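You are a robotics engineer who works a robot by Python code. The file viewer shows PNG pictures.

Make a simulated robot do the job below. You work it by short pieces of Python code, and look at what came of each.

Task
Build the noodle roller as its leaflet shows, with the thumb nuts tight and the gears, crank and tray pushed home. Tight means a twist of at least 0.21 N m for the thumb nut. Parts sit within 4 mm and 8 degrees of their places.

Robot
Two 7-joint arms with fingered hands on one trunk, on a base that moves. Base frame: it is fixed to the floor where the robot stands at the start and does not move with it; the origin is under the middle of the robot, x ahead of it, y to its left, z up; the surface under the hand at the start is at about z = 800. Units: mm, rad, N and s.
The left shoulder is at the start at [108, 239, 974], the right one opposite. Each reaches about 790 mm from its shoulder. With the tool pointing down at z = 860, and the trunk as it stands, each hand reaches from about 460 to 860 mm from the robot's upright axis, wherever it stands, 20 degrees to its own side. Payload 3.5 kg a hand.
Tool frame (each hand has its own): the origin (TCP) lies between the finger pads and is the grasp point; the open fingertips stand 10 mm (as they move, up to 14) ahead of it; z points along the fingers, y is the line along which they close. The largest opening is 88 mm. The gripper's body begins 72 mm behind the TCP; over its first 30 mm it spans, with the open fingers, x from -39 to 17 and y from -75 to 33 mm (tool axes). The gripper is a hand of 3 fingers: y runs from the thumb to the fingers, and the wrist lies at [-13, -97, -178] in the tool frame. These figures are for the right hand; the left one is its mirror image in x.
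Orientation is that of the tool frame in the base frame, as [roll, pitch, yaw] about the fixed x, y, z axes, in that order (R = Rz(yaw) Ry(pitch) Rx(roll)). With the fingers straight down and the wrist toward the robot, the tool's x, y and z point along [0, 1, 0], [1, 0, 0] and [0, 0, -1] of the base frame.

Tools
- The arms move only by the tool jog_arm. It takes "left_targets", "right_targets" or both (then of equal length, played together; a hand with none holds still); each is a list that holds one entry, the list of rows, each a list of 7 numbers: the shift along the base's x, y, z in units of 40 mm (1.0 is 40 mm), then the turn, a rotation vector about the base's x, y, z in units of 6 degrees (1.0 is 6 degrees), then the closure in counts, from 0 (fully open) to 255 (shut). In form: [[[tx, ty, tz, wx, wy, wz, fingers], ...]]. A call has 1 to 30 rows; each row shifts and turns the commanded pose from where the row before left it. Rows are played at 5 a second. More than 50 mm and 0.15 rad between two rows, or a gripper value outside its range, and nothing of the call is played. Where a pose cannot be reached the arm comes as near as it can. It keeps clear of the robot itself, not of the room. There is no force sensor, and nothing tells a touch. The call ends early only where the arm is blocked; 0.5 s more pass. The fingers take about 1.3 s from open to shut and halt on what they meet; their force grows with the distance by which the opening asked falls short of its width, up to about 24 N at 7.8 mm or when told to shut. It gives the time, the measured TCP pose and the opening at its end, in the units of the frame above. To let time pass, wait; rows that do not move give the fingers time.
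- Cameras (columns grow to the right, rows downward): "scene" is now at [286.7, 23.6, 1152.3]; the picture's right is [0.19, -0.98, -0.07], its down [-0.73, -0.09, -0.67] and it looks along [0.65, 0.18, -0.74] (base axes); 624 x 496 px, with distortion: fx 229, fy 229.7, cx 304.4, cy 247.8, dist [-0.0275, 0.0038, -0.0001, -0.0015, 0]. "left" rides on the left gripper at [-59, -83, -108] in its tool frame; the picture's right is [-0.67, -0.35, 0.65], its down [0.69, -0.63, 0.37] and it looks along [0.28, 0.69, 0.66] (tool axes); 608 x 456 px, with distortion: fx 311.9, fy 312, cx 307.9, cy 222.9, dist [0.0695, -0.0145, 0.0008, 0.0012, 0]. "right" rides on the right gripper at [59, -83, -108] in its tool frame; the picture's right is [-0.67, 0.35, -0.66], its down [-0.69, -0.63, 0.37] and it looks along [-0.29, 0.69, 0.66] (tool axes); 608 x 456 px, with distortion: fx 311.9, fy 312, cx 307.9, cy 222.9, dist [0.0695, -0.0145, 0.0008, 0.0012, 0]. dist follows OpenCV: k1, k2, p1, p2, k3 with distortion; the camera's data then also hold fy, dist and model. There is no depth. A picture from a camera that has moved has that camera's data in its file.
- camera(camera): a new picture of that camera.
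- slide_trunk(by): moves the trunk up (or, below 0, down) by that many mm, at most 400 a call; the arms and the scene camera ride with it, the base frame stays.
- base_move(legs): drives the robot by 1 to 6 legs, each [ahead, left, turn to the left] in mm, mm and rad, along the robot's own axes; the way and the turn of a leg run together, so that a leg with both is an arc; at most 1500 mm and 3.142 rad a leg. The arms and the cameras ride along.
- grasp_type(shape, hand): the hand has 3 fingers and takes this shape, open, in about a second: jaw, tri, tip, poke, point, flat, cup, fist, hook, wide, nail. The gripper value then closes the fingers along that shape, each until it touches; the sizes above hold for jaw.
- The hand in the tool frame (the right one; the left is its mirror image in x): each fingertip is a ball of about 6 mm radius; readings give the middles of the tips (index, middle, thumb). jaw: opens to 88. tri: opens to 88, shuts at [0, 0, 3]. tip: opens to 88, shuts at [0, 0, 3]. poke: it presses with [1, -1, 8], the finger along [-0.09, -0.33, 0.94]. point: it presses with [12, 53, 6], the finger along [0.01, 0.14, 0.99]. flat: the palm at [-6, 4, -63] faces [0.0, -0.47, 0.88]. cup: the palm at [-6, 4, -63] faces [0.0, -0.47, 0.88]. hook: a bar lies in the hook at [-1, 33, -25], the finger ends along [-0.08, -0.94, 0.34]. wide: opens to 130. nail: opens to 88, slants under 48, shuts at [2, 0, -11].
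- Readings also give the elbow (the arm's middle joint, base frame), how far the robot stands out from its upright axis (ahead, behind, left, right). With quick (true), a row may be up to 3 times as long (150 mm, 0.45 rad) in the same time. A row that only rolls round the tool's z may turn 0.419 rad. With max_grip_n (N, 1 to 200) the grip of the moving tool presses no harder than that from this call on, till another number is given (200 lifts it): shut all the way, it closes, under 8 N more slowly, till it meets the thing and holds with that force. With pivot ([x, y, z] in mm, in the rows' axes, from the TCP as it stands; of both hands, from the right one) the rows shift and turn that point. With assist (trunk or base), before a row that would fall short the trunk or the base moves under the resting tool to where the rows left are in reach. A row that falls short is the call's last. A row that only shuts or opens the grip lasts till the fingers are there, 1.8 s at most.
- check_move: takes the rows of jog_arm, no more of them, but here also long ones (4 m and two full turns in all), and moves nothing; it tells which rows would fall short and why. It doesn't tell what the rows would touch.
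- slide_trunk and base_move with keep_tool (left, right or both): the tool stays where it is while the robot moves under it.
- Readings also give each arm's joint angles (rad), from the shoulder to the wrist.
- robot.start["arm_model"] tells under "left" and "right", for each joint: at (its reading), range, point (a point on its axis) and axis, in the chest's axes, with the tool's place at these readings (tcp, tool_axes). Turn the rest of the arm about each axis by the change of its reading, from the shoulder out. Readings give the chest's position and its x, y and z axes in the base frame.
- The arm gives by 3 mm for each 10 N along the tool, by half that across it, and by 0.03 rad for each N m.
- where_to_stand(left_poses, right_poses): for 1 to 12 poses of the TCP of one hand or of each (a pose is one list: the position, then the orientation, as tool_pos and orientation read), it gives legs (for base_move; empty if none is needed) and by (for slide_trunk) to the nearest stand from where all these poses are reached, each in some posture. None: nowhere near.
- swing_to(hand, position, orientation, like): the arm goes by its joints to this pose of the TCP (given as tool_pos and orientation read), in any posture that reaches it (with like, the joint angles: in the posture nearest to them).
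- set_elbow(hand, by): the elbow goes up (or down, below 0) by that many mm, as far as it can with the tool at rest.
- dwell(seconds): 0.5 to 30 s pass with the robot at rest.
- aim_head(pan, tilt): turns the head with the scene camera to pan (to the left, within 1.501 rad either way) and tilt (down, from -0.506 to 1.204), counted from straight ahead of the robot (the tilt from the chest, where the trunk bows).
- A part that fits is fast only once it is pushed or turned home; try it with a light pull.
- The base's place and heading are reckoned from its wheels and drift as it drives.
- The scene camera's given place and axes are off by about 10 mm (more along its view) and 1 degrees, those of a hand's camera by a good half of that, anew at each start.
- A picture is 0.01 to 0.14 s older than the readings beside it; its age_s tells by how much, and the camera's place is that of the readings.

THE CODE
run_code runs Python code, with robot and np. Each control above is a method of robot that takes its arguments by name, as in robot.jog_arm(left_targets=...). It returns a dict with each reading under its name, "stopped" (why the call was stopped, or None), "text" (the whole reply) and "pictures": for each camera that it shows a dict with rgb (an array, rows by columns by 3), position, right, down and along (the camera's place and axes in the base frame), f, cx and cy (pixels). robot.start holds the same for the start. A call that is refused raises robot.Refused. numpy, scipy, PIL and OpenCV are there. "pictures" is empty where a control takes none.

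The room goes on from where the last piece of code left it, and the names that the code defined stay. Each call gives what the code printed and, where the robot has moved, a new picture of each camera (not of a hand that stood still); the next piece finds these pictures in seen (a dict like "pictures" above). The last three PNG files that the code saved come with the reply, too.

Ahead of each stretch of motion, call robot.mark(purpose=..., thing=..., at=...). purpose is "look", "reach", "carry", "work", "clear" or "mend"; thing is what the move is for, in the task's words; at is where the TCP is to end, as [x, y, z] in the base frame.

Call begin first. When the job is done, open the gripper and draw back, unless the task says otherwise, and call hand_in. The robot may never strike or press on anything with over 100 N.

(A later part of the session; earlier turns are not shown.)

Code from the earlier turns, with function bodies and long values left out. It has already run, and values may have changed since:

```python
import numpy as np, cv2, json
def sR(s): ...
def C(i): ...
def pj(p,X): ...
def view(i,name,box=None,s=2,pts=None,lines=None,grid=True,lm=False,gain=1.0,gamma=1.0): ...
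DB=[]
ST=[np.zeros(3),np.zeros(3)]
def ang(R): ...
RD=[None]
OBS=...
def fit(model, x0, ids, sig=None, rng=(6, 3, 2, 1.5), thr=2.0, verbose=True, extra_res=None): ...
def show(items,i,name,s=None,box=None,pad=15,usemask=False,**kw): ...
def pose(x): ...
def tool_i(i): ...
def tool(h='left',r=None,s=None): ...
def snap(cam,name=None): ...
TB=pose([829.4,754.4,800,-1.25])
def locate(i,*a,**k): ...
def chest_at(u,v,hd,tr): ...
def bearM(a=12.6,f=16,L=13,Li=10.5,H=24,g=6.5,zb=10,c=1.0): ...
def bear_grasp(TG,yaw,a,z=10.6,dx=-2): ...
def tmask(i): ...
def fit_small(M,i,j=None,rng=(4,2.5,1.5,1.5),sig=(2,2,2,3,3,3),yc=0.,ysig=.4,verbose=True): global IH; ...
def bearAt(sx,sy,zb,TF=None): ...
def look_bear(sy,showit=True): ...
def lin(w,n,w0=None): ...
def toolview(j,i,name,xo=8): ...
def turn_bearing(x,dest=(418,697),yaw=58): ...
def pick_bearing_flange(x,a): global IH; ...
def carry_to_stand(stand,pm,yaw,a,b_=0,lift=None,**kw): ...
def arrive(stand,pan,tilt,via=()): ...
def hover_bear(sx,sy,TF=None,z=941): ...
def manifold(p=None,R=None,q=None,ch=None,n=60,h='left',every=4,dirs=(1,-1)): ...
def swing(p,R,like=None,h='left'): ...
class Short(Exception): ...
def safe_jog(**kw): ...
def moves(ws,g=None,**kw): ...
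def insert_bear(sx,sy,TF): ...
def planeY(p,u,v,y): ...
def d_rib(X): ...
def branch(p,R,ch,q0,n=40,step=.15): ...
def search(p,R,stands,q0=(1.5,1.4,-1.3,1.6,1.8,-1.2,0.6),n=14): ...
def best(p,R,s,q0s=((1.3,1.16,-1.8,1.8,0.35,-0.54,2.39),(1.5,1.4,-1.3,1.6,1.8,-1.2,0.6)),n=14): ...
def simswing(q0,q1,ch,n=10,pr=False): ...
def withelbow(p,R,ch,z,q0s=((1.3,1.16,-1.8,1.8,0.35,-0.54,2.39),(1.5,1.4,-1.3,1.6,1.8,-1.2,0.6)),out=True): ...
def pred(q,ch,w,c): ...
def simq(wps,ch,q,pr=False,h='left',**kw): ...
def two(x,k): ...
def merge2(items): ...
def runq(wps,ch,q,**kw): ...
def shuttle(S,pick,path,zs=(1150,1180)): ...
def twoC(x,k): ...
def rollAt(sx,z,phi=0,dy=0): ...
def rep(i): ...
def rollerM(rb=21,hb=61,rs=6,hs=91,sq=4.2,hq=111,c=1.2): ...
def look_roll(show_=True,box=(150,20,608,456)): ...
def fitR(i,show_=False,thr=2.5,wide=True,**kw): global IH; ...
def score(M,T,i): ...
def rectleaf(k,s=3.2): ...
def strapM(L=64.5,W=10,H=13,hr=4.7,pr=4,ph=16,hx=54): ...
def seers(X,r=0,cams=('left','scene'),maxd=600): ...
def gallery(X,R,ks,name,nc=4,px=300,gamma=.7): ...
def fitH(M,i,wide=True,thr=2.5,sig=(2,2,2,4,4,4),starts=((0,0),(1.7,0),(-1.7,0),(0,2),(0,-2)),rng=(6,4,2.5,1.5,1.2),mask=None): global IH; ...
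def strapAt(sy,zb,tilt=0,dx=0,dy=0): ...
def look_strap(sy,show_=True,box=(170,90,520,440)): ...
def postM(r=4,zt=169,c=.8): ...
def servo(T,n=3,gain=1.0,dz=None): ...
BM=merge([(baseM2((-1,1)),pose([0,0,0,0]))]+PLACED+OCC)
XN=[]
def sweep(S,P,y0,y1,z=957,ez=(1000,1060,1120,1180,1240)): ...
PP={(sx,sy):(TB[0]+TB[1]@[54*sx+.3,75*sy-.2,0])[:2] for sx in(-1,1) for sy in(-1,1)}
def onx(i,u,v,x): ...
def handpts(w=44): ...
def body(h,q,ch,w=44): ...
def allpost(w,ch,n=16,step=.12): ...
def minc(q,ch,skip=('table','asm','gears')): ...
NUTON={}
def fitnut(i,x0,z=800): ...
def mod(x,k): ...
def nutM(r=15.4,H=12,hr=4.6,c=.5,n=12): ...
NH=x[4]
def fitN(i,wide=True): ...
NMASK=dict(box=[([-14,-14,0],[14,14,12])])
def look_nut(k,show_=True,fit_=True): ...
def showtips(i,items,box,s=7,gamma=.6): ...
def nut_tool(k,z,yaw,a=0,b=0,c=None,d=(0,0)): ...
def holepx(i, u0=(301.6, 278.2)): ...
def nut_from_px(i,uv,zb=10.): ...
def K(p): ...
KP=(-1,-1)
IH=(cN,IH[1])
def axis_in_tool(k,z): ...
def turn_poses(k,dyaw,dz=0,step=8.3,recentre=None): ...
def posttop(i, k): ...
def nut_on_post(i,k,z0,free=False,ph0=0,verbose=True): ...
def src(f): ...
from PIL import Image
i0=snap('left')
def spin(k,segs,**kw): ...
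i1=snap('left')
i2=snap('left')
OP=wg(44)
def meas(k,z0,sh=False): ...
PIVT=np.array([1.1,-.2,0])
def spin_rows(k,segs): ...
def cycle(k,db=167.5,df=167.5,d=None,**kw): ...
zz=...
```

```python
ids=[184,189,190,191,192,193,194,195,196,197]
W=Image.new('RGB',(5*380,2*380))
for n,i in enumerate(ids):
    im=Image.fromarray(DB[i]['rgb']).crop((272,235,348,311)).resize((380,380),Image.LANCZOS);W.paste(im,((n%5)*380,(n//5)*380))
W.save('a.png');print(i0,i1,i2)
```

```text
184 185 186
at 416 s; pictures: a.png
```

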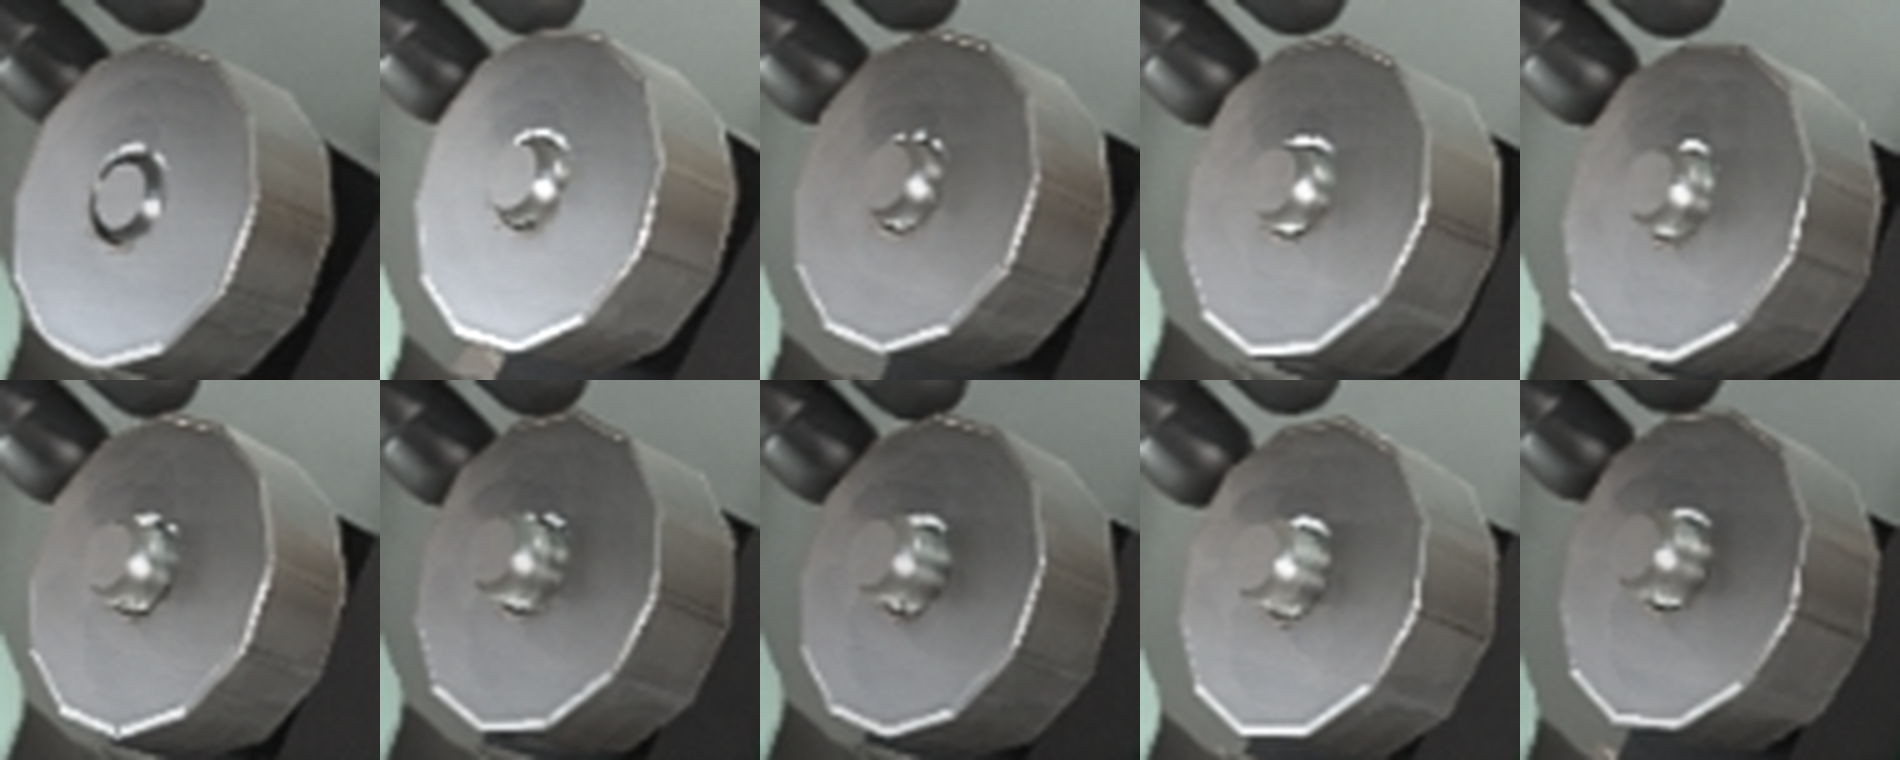

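```python
def topM(r=14.6,n=12):
    t=np.arange(n+1)*2*np.pi/n
    return dict(E=[np.array([[r*np.cos(a),r*np.sin(a),0],[r*np.cos(b),r*np.sin(b),0]]) for a,b in zip(t[:-1],t[1:])],cyl=[],box=[])
def topfit(i,k,z0):
    ms=DB[i].pop('mask',None);DB[i]['mask']=tmask(i);b=None
    for ph in (0,10,20):
        def mod(x,_): return nutM(x[3],x[4],4.6,.5),pose([PP[k][0]+x[0],PP[k][1]+x[1],z0,x[2]])
        x=fit(mod,[0,0,ph,15.1,12],[i],sig=[3,3,8,.4,.5],rng=(5,3,2,1.2,1.0),verbose=False);s=score(*mod(x,i),i)
        if b is None or s>b[0]: b=(s,x,mod(x,i))
    DB[i].pop('mask')
    if ms is not None: DB[i]['mask']=ms
    s,x,MTT=b
    c=pj(C(i),np.array([[PP[k][0]+x[0],PP[k][1]+x[1],z0+x[4]]]))[0]
    return s,x,c,MTT
def spot(i,c):
    g=cv2.GaussianBlur(DB[i]['rgb'].astype(np.float32).mean(2),(0,0),.8);u,v=int(c[0]),int(c[1]);w=g[v-5:v+6,u-9:u+8];y,x=np.unravel_index(w.argmax(),w.shape);y+=v-5;x+=u-9
    f=lambda a,b,c:.5*(a-c)/(a-2*b+c)
    return np.array([x+f(*g[y,x-1:x+2]),y+f(*g[y-1:y+2,x])])
for i,z0 in zip([184,186,187,188,189,190,191,192,193,194,195,196,197],[954.4,953.9,953.4,952.9,952.9,952.3,951.7,951.2,950.6,950,949.5,949,948.5]):
    s,x,c,M_=topfit(i,KP,z0);sp=spot(i,c);e=pj(C(i),np.array([[*PP[KP],966],[*PP[KP],967]]));e=e[1]-e[0]
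    print(i,'%.1f'%s,x,'ph %.1f'%(x[2]%30),sp-c,'prot %.2f'%((sp-c)@e/(e@e)))
```

```text
184 6.4 [ 0.27 -0.74 23.33 15.14 11.73] ph 23.3 [5.29 2.37] prot -3.59
186 6.5 [-1.39 -0.96 24.72 15.31 11.81] ph 24.7 [4.55 2.07] prot -3.13
187 6.4 [-1.65 -0.7  -1.88 15.26 11.69] ph 28.1 [3.94 1.73] prot -2.65
188 6.1 [-1.64 -1.1   2.24 15.3  11.83] ph 2.2 [3.06 1.39] prot -2.09
189 6.6 [-1.47 -1.27  1.14 15.41 11.81] ph 1.1 [2.98 1.34] prot -2.05
190 5.9 [-2.15 -1.07 22.14 15.32 11.84] ph 22.1 [2.46 0.96] prot -1.65
191 5.8 [ 0.1  -1.15 12.46 15.22 11.75] ph 12.5 [1.6 0.4] prot -1.02
192 5.8 [-1.72 -1.25  1.05 15.39 11.86] ph 1.0 [0.86 0.42] prot -0.60
193 5.8 [-1.83 -1.26 -5.48 15.28 11.79] ph 24.5 [-0.12 -0.07] prot 0.08
194 5.4 [-1.95  0.06 10.71 15.05 11.77] ph 10.7 [-1.03 -0.41] prot 0.66
195 5.5 [ 0.2  -0.68 -5.98 15.12 11.83] ph 24.0 [-1.37 -0.36] prot 0.86
196 5.6 [ 0.11 -1.9   8.25 15.39 11.98] ph 8.3 [-1.49 -0.36] prot 0.94
197 5.5 [-1.82 -1.41  4.57 15.21 11.87] ph 4.6 [-1.4  -0.43] prot 0.88
at 416 s; pictures: none, as the robot has not moved
```

```python
r=spin(KP,[(160,OP,7)])
i=snap('left');locate(i,BM,rng=(5,3,2,1.5,1.5));r1=nut_on_post(i,KP,949.5);print(i,r1[0],r1[1],axis_in_tool(KP,958))
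r2=nut_on_post(i,KP,949.5,free=True);print(r2[0],r2[1])
r3=nut_on_post(185,KP,954.5,free=True);print(r3[0],r3[1])
show([r2[2],(BM,TB),(postM(3.85,167.2),(np.array([*PP[KP],800.]),np.eye(3)))],i,'a.png',box=(240,60,460,380),s=4,gamma=.6)
view(i,'b.png',box=(260,210,400,350),s=7,gamma=.5,grid=False)
view(185,'c.png',box=(260,210,400,350),s=7,gamma=.5,grid=False)
```

```text
left tcp [776.75 681.32 958.6 ] ang [40.13 -0.23  0.03] w 43.7 q [-0.717, 1.082, 0.649, 2.154, 1.333, -2.084, 2.375] elb [ 521.  857. 1134.] rob [169.48 481.34 -54.48] tr [-292.0, 163.0] t 417.7  
fit [-1.72 -0.78  2.38  0.01  0.06  0.05] n [785] med 0.29 sd [0.12 0.17 0.13 0.04 0.04 0.03]
198 7.184263229370117 [950.06   4.2    0.32  -0.03] [-0.59 -4.22 -0.19]
7.5820112228393555 [950.96   5.85   0.22  -0.05  15.73  10.8    4.67]
8.148772239685059 [954.6   -4.54  -0.     0.01  15.33  11.92   4.52]
at 418 s; pictures: scene, left, a.png, b.png, c.png
```

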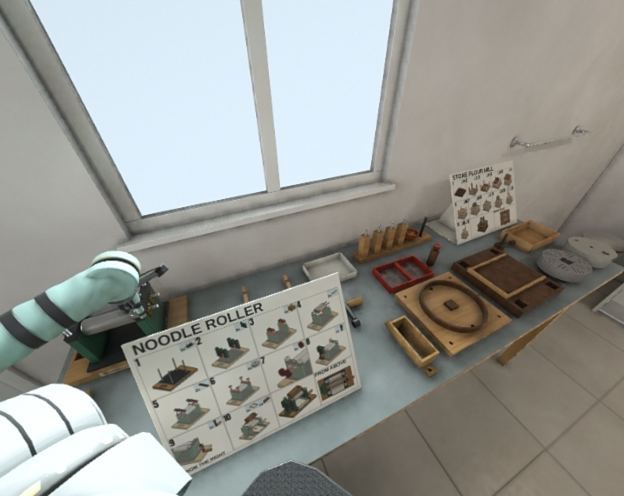

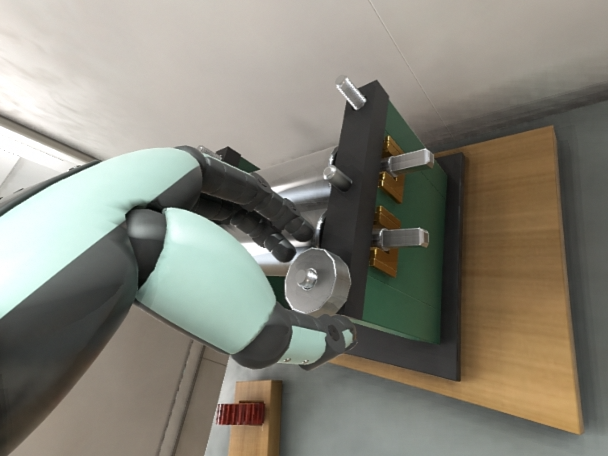

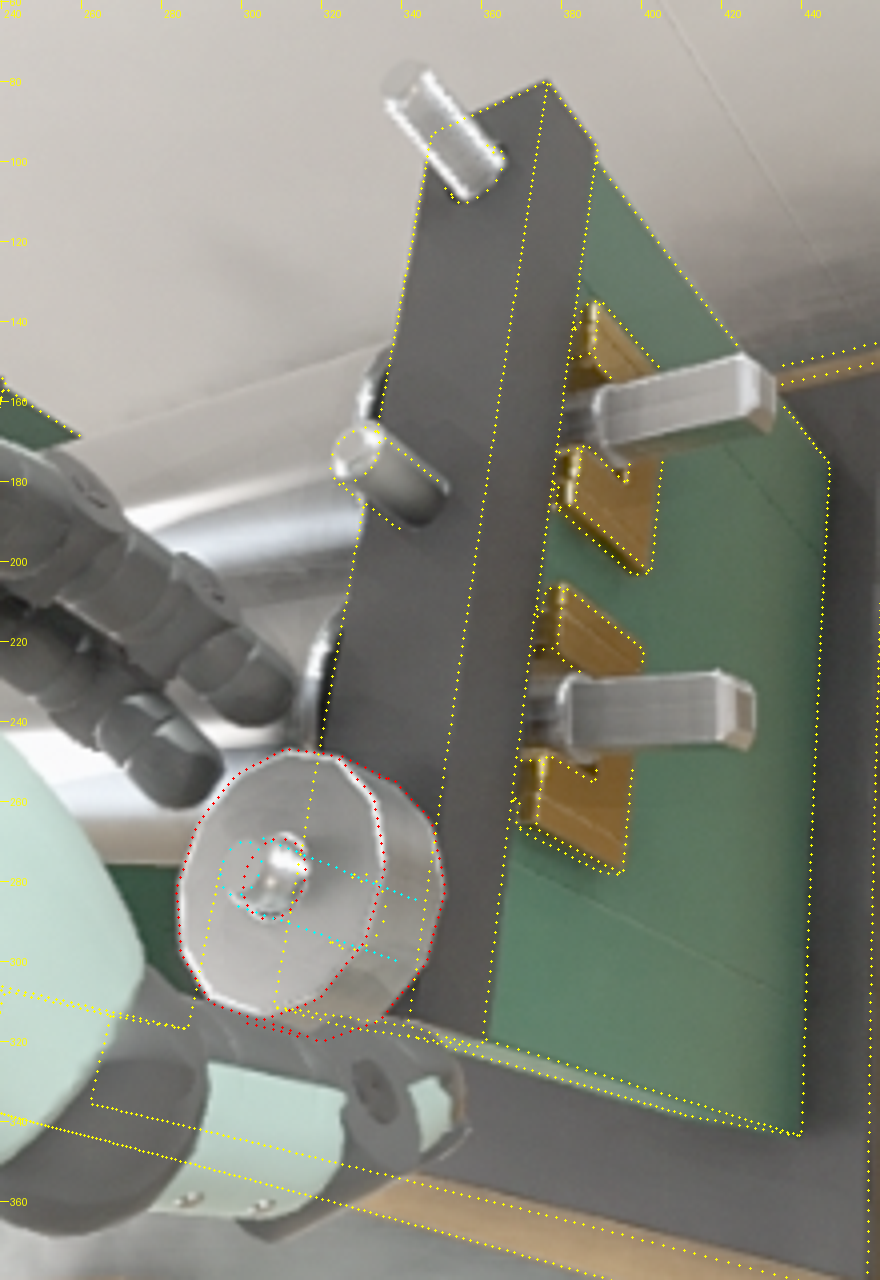

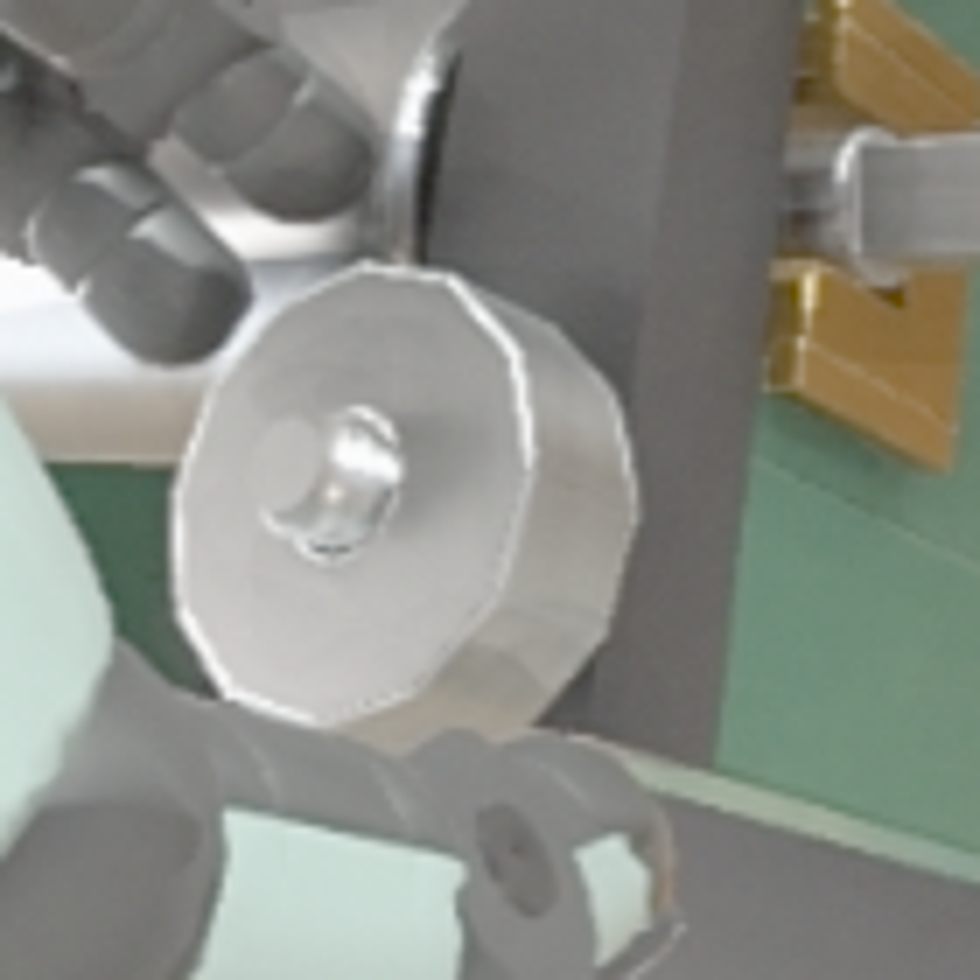

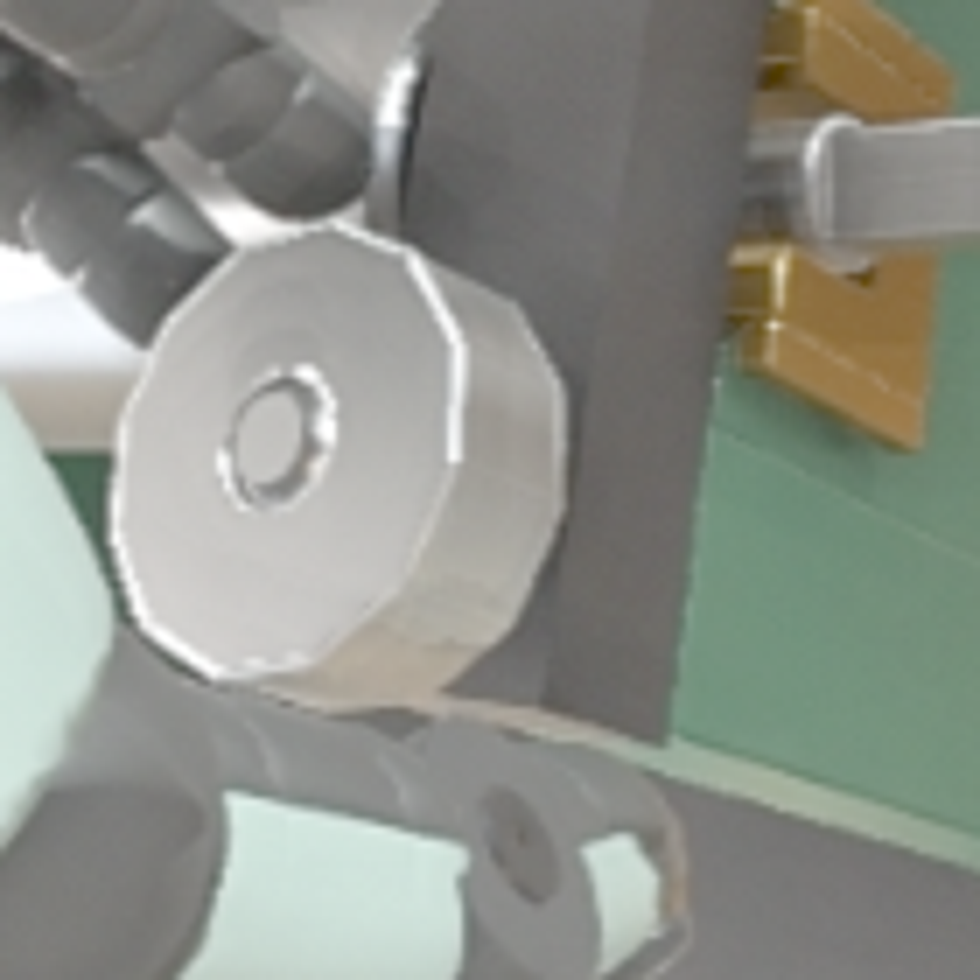

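```python
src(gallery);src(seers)
X=np.array([*XN[1][:2],806.])
print(XN)
out=[]
for i in range(len(DB)):
    try:
        p=C(i);u=pj(p,X[None])[0];d=X-p['position'];h,w=p['rgb'].shape[:2]
        if 10<u[0]<w-10 and 10<u[1]<h-10: out.append((i,round(np.linalg.norm(d)),round(np.degrees(np.arcsin(-d[2]/np.linalg.norm(d))))))
    except Exception as e: pass
print([o for o in out if o[1]<420])
```

```text
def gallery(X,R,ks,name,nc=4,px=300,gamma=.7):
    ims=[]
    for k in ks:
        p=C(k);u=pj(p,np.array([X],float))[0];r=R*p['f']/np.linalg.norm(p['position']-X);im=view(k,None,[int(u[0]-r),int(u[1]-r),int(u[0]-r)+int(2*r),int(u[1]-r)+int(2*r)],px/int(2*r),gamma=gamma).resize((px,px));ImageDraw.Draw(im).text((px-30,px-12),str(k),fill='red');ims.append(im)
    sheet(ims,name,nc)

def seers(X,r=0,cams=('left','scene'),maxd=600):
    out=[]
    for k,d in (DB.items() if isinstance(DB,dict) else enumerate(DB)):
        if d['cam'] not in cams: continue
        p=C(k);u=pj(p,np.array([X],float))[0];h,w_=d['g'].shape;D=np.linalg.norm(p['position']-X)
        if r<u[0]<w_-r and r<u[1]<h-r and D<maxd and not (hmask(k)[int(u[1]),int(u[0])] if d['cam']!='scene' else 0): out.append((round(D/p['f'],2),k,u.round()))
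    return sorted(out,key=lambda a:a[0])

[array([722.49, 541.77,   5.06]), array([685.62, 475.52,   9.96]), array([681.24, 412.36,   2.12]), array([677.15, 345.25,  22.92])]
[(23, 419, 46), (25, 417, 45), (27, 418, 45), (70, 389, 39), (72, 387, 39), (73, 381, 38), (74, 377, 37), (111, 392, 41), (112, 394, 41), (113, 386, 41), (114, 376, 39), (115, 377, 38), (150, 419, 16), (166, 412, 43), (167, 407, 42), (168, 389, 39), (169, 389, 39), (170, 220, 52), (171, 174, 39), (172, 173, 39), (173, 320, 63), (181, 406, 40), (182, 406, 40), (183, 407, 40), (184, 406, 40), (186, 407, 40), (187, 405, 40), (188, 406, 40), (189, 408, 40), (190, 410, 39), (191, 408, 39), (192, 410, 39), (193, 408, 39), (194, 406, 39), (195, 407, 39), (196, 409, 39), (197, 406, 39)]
at 418 s; pictures: none, as the robot has not moved
```

```python
print(seers(X)[:25])
gallery(X,28,[171,172,170,150,74,115,184,197],'a.png',px=400,gamma=.8)
X0=np.array([*XN[0][:2],806.]);s0=seers(X0)[:14];print([(a[1],a[0],round(np.degrees(np.arcsin((C(a[1])['position'][2]-806)/np.linalg.norm(C(a[1])['position']-X0))))) for a in s0])
gallery(X0,28,[a[1] for a in s0[:12]],'b.png',px=400,gamma=.8)
```

```text
[(np.float64(0.56), 171, array([353., 136.])), (np.float64(0.56), 172, array([352., 139.])), (np.float64(0.71), 170, array([405., 189.])), (np.float64(1.02), 173, array([528., 198.])), (np.float64(1.21), 74, array([432.,  26.])), (np.float64(1.21), 114, array([374., 104.])), (np.float64(1.21), 115, array([369., 102.])), (np.float64(1.22), 73, array([435.,  32.])), (np.float64(1.24), 72, array([434.,  42.])), (np.float64(1.24), 113, array([384., 119.])), (np.float64(1.25), 70, array([436.,  41.])), (np.float64(1.25), 168, array([412.,  87.])), (np.float64(1.25), 169, array([413.,  87.])), (np.float64(1.26), 111, array([390.,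 125.])), (np.float64(1.26), 112, array([384., 126.])), (np.float64(1.3), 167, array([424.,  98.])), (np.float64(1.3), 181, array([322., 180.])), (np.float64(1.3), 182, array([321., 178.])), (np.float64(1.3), 183, array([322., 178.])), (np.float64(1.3), 184, array([321., 178.])), (np.float64(1.3), 187, array([321., 180.])), (np.float64(1.3), 188, array([321., 183.])), (np.float64(1.3), 194, array([311., 189.])), (np.float64(1.3), 197, array([311., 189.])), (np.float64(1.31), 186, array([321., 180.]))]
[(171, np.float64(0.48), 48), (170, np.float64(0.65), 60), (42, np.float64(0.9), 39), (173, np.float64(0.97), 70), (74, np.float64(1.03), 45), (115, np.float64(1.03), 46), (114, np.float64(1.04), 47), (73, np.float64(1.05), 46), (70, np.float64(1.07), 48), (72, np.float64(1.07), 47), (113, np.float64(1.07), 49), (168, np.float64(1.08), 47), (169, np.float64(1.08), 47), (111, np.float64(1.09), 49)]
at 418 s; pictures: a.png, b.png
```

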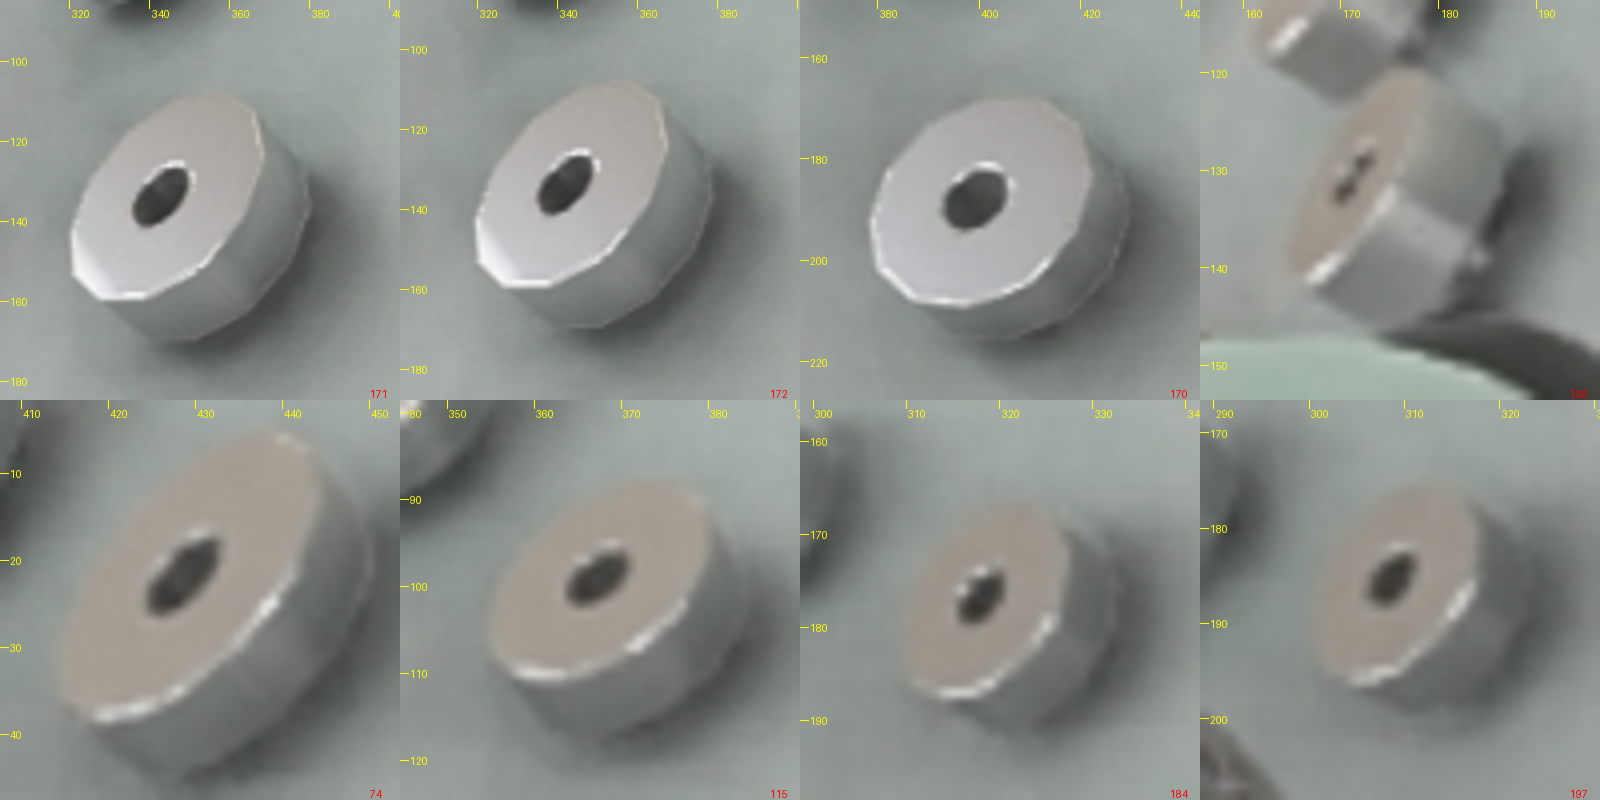

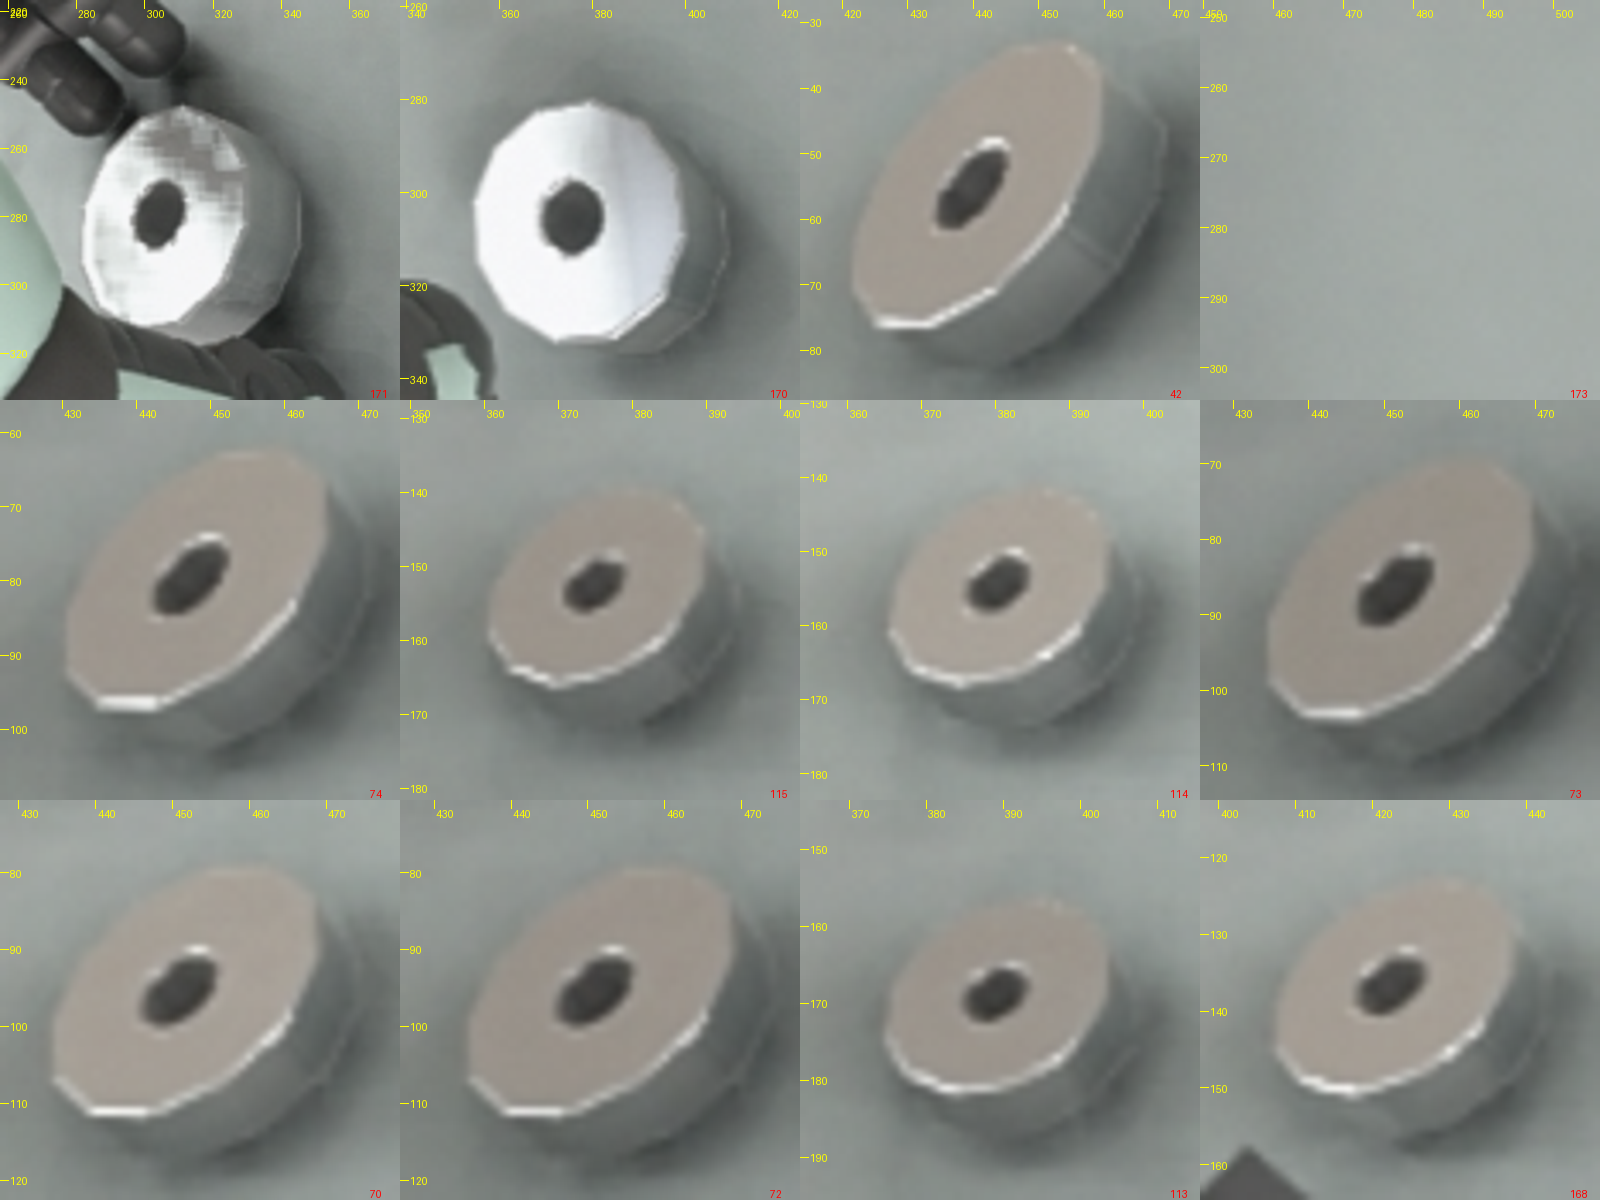

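```python
p,R=tool();a=axis_in_tool(KP,958);d=R@np.array([a[0]-1.1,a[1]+.2,0])*.8;d[2]=1.5;print(d)
r=spin(KP,[(0,OP,2,d)])
def phase(k,z0=951,sh=False):
    i=snap('left');locate(i,BM,rng=(5,3,2,1.5,1.5));s,x,c,M_=topfit(i,k,z0);print('  pic',i,'sc %.1f'%s,'ph %.1f'%(x[2]%30),x,'axis',axis_in_tool(k,958),'yaw %.1f'%ang(tool()[1])[0],'d',DB[i]['d'][:3])
    if sh: show([M_],i,'a.png',box=(250,210,370,340),s=6,gamma=.7)
    return i
phase(KP)
r=spin(KP,[(0,255,1)],max_grip_n=20);phase(KP)
for n in range(2):
    r=spin(KP,[(-22,255,3)]);phase(KP,sh=True)
```

```text
[-1.59 -3.11  1.5 ]
left tcp [775.03 675.45 960.3 ] ang [39.95  0.11 -0.21] w 43.7 q [-0.716, 1.093, 0.642, 2.162, 1.347, -2.101, 2.4] elb [ 522.  856. 1135.] rob [169.58 480.81 -54.48] tr [-292.0, 163.0] t 418.5  
fit [-0.81 -0.24  1.55  0.03  0.06  0.02] n [758] med 0.30 sd [0.13 0.17 0.13 0.04 0.04 0.03]
  pic 199 sc 7.1 ph 4.1 [-0.11 -0.64  4.08 15.2  11.82] axis [2.96 2.1  1.13] yaw 40.0 d [-0.81 -0.24  1.55]
left tcp [775.4  675.78 959.9 ] ang [39.95  0.11 -0.09] w 23.8 q [-0.716, 1.093, 0.642, 2.162, 1.347, -2.1, 2.4] elb [ 522.  856. 1135.] rob [169.58 480.81 -54.48] tr [-292.0, 163.0] t 420.0  
fit [-1.   -0.28  1.38 -0.    0.07  0.02] n [802] med 0.32 sd [0.13 0.17 0.13 0.04 0.04 0.03]
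  pic 200 sc 7.6 ph 4.5 [-0.1  -0.61  4.46 15.18 11.85] axis [2.95 1.68 0.91] yaw 40.0 d [-1.   -0.28  1.38]
left tcp [774.93 674.96 960.1 ] ang [18.24  0.   -0.38] w 20.9 q [-0.782, 0.958, 0.738, 2.199, 1.157, -1.742, 1.794] elb [ 484.  868. 1123.] rob [169.58 480.81 -54.48] tr [-292.0, 163.0] t 421.0  
fit [-0.28  0.99  1.61  0.02 -0.05 -0.05] n [879] med 0.28 sd [0.14 0.14 0.11 0.03 0.03 0.02]
  pic 201 sc 7.4 ph 3.2 [-0.5  -0.66  3.22 15.09 11.94] axis [4.1  1.41 1.09] yaw 18.2 d [-0.28  0.99  1.61]
left tcp [773.35 670.28 958.9 ] ang [-4.11 -0.06 -0.26] w 19.6 q [-0.848, 0.888, 0.815, 2.164, 1.185, -1.391, 1.199] elb [ 459.  881. 1125.] rob [169.56 480.71 -54.48] tr [-292.0, 163.0] t 422.2  
fit [-1.27  0.31  0.71  0.01 -0.03  0.02] n [782] med 0.29 sd [0.15 0.13 0.09 0.03 0.03 0.03]
  pic 202 sc 7.7 ph 2.0 [-0.86 -0.56  2.   15.12 11.97] axis [ 9.07 -0.5   0.68] yaw -3.9 d [-1.27  0.31  0.71]
at 422 s; pictures: scene, right, left, a.png
```

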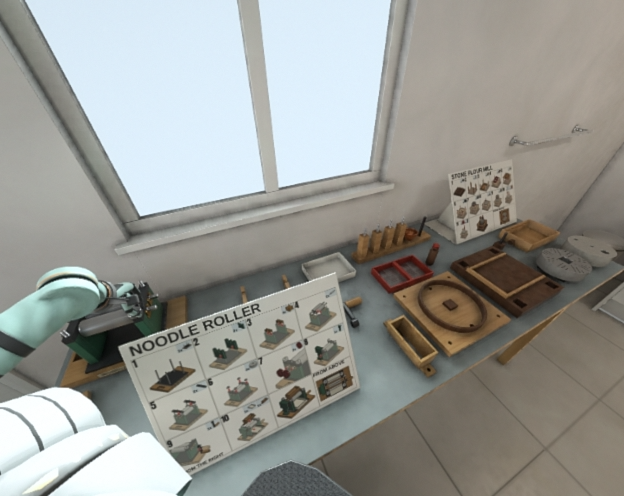

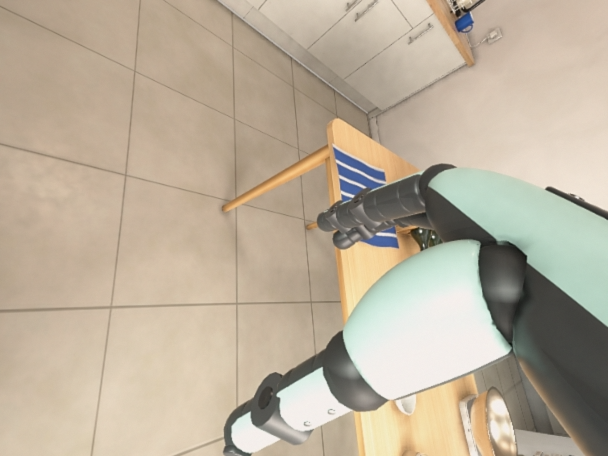

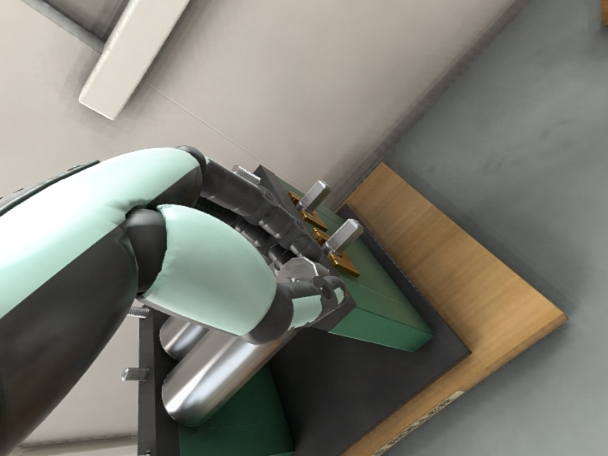

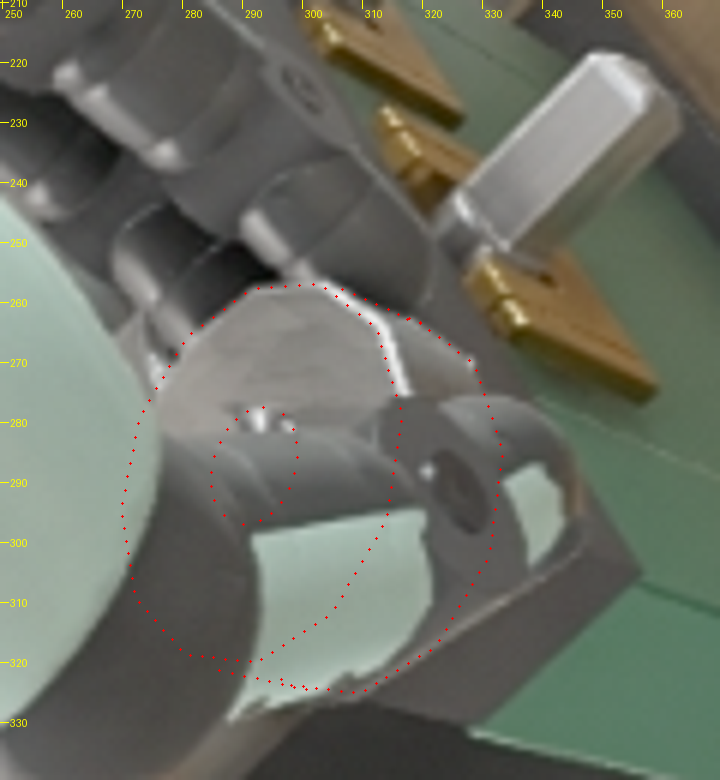

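```python
print(RD.keys() if isinstance(RD,dict) else type(RD))
for i in (199,200,201,202):
    rd=DB[i]['rd'];print(i,rd['left_fingertips'],rd['left_width'],rd['left_tool_pos'],rd['left_orientation'] if 'left_orientation' in rd else '')
r=spin(KP,[(0,OP,1)]);i=phase(KP,sh=True);print(DB[i]['rd']['left_fingertips'])
```

```text
<class 'list'>
199 [[-4.9, 28.5, 3.5], [8.5, 28.1, 3.5], [0.4, -27.9, 1.4]] 43.7 [617.0, 821.7, 960.3] [3.138, -0.002, 2.472]
200 [[-5.1, 17.9, 3.1], [10.1, 20.8, 2.0], [-0.3, -16.8, 2.6]] 23.8 [617.3, 822.1, 959.9] [3.14, -0.002, 2.472]
201 [[-3.6, 16.0, 2.8], [11.4, 18.2, 2.2], [-4.6, -14.4, 2.0]] 20.9 [617.0, 821.2, 960.1] [3.135, 0.0, 2.093]
202 [[-3.3, 12.4, 2.3], [9.0, 19.1, 1.9], [-5.2, -12.1, 2.8]] 19.6 [616.4, 816.3, 958.9] [3.137, 0.001, 1.703]
left tcp [775.1  675.33 960.4 ] ang [-3.99  0.11 -0.32] w 44.4 q [-0.853, 0.887, 0.822, 2.159, 1.192, -1.389, 1.19] elb [ 459.  878. 1122.] rob [169.6  480.91 -54.48] tr [-292.0, 163.0] t 423.6  
fit [0.04 0.49 0.63 0.02 0.01 0.03] n [794] med 0.29 sd [0.16 0.15 0.09 0.03 0.03 0.03]
  pic 203 sc 7.0 ph 5.8 [-0.55 -0.21  5.81 15.11 11.92] axis [ 3.23 -0.23  1.65] yaw -4.0 d [0.04 0.49 0.63]
[[-4.9, 28.4, 3.4], [9.1, 28.5, 3.1], [0.3, -28.5, 2.0]]
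at 424 s; pictures: scene, left, a.png
```

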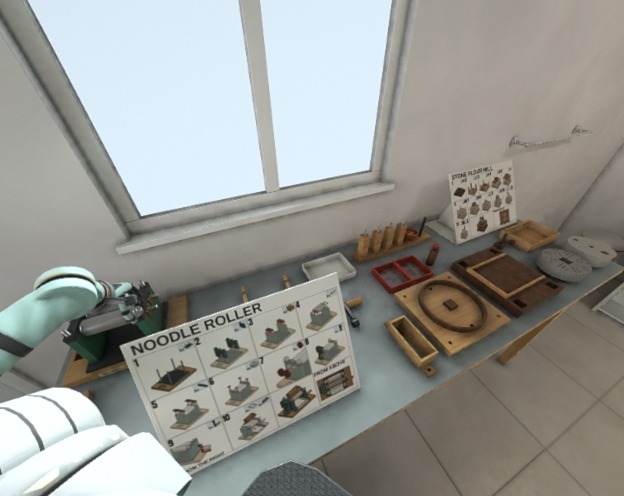

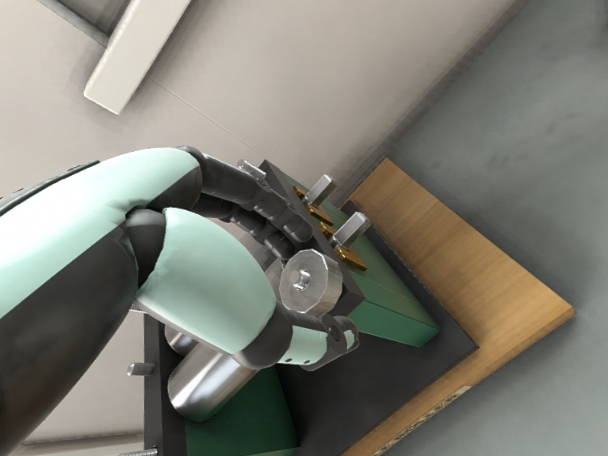

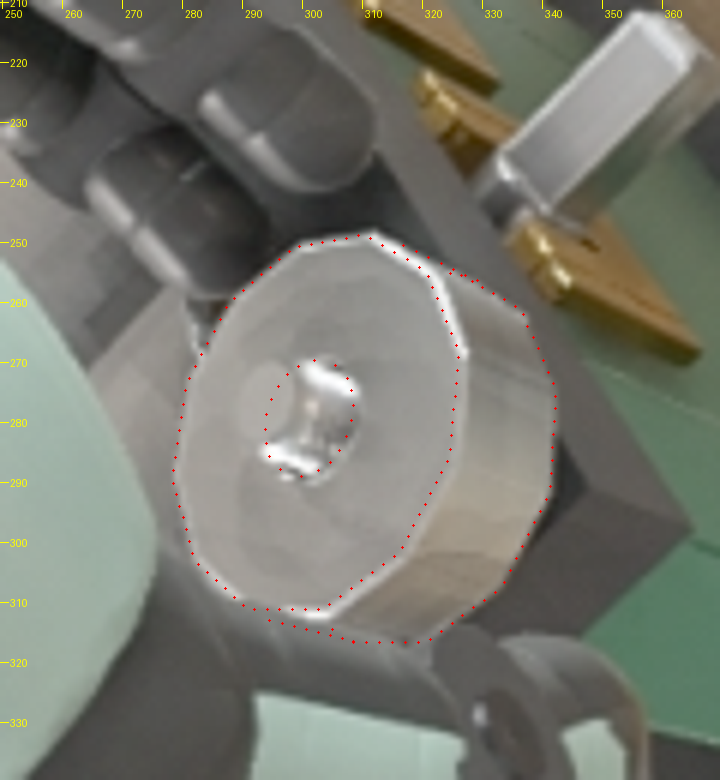

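```python
ids=[195,196,197,198,199,200,201,203];phs={195:24,196:8.3,197:4.6,198:4.3,199:4.3,200:4.4,201:3.2,203:5.8}
for i in ids: DB[i]['mask']=tmask(i)
def mod(x,i): return nutM(x[3],x[4],x[5],.5),pose([PP[KP][0]+x[0],PP[KP][1]+x[1],x[2],phs[i]])
for sub in (ids,ids[3:],[195,196,198,199,203]):
    x=fit(mod,[0,0,950.6,15.15,11.9,4.6],sub,sig=[3,3,3,1,1,1],rng=(4,2,1.5,1.2))
for i in ids: DB[i].pop('mask')
for i in range(170,186):
    rd=DB[i]['rd'];t,R=tool_i(i);print(i,DB[i]['cam'],t,ang(R),rd['left_width'],rd['left_fingertips'],'axis',R.T@(np.array([*PP[KP],t[2]])-t) if i>173 else '')
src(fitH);print(NH,NUTON,NMASK.keys())
```

```text
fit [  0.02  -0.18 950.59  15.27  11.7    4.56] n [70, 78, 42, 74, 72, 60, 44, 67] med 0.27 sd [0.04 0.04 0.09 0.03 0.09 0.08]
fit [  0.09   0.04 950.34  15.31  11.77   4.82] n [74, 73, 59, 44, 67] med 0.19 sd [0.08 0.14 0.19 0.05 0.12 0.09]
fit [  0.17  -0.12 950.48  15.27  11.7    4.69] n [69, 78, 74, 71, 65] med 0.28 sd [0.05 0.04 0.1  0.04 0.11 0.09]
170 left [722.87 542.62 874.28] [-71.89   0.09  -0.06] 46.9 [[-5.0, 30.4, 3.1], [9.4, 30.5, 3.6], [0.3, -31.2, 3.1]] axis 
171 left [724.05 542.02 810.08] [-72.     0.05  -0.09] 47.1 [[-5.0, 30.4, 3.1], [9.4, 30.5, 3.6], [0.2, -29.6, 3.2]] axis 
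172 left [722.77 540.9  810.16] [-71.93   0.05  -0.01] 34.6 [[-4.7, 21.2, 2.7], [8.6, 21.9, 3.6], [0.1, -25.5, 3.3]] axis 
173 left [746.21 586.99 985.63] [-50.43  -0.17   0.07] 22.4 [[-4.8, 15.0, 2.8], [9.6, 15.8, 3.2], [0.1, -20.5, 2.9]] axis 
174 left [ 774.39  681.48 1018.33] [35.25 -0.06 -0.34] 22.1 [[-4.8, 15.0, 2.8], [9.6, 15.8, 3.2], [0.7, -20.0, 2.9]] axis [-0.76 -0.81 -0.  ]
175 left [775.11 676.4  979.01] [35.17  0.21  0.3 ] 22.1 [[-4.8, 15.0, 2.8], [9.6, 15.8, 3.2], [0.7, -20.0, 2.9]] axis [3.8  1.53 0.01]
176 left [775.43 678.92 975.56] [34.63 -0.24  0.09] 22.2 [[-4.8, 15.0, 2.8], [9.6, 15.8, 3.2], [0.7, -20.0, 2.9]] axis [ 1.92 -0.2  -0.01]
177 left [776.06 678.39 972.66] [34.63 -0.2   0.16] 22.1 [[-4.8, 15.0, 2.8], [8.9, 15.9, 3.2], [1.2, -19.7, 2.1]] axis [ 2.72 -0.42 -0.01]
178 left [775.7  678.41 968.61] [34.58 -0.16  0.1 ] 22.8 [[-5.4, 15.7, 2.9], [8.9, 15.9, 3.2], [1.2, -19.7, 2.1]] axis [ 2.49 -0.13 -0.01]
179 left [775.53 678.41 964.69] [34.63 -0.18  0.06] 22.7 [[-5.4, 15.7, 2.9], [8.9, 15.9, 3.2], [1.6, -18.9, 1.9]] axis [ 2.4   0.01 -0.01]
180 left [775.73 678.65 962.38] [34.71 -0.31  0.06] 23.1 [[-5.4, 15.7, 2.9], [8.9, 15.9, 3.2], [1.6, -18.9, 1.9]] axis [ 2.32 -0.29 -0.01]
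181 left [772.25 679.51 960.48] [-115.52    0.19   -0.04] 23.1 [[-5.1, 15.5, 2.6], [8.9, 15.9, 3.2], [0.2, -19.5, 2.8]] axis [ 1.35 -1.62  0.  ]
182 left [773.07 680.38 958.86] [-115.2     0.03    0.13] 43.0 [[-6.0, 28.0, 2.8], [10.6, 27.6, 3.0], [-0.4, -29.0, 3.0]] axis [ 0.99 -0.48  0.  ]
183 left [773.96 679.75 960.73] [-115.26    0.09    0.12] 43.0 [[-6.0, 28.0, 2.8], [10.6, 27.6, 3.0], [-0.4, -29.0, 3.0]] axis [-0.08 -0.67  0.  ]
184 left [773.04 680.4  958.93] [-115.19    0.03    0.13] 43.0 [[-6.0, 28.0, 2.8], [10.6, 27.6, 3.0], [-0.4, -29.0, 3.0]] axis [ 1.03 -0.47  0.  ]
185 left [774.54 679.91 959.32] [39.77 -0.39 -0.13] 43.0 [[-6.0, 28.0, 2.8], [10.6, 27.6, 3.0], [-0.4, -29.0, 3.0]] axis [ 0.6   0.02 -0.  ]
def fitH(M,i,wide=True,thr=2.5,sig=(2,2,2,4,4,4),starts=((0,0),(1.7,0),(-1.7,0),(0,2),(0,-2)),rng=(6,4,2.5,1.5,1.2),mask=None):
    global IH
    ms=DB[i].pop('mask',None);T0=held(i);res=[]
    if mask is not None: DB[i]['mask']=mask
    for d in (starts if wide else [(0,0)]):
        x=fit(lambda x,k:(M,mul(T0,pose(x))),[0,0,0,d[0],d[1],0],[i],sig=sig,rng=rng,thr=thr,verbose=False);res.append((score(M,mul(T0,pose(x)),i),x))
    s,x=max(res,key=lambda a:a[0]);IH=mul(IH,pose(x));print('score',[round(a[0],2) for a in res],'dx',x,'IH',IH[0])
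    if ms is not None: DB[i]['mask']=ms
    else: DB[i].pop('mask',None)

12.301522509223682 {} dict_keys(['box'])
at 424 s; pictures: none, as the robot has not moved
```

```python
NM=nutM(15.27,11.75,4.6);NH=11.75
IHsave=(IH[0].copy(),IH[1].copy())
for i in (173,174,175,176,178,179,180):
    IH=(np.array([2,-1.2,6.6]),IHsave[1].copy());IH=(IH[0],np.array([[.99,-.14,0],[-.14,-.99,0],[0,0,-1]]));IH=(IH[0],np.linalg.svd(IH[1])[0]@np.linalg.svd(IH[1])[2])
    print(i,end=' ');fitH(NM,i,sig=(1.5,1.5,.5,8,1,1),starts=((0,0),(10,0),(-10,0)),rng=(4,2.5,1.5,1.2),mask=tmask(i))
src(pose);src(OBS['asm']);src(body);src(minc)
print(OBS.keys())
```

```text
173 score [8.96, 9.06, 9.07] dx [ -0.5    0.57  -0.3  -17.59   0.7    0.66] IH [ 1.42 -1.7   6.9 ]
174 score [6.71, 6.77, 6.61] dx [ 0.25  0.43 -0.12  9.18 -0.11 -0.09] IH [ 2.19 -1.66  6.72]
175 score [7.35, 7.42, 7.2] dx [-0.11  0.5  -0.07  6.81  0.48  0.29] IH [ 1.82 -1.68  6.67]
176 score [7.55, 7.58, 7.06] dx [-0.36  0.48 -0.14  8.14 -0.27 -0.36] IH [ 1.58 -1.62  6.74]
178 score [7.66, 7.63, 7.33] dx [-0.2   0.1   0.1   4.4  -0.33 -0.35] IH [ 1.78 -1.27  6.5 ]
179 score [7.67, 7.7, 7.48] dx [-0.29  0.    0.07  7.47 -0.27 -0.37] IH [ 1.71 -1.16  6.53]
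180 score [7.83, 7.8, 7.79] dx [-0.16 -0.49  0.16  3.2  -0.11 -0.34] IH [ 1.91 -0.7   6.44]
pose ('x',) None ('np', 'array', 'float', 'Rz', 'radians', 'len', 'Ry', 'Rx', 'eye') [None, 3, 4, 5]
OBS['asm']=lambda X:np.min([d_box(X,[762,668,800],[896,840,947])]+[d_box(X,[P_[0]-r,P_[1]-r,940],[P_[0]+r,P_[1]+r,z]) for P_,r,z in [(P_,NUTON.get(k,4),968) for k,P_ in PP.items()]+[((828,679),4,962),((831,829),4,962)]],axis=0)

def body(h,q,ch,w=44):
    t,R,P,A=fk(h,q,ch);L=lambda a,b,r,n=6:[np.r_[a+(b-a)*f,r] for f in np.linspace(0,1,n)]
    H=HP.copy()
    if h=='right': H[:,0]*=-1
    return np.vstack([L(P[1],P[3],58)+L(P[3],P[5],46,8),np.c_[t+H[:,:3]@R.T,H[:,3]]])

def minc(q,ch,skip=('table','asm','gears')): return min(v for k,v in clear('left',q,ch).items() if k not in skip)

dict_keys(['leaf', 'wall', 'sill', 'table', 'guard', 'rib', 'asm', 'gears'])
at 424 s; pictures: none, as the robot has not moved
```

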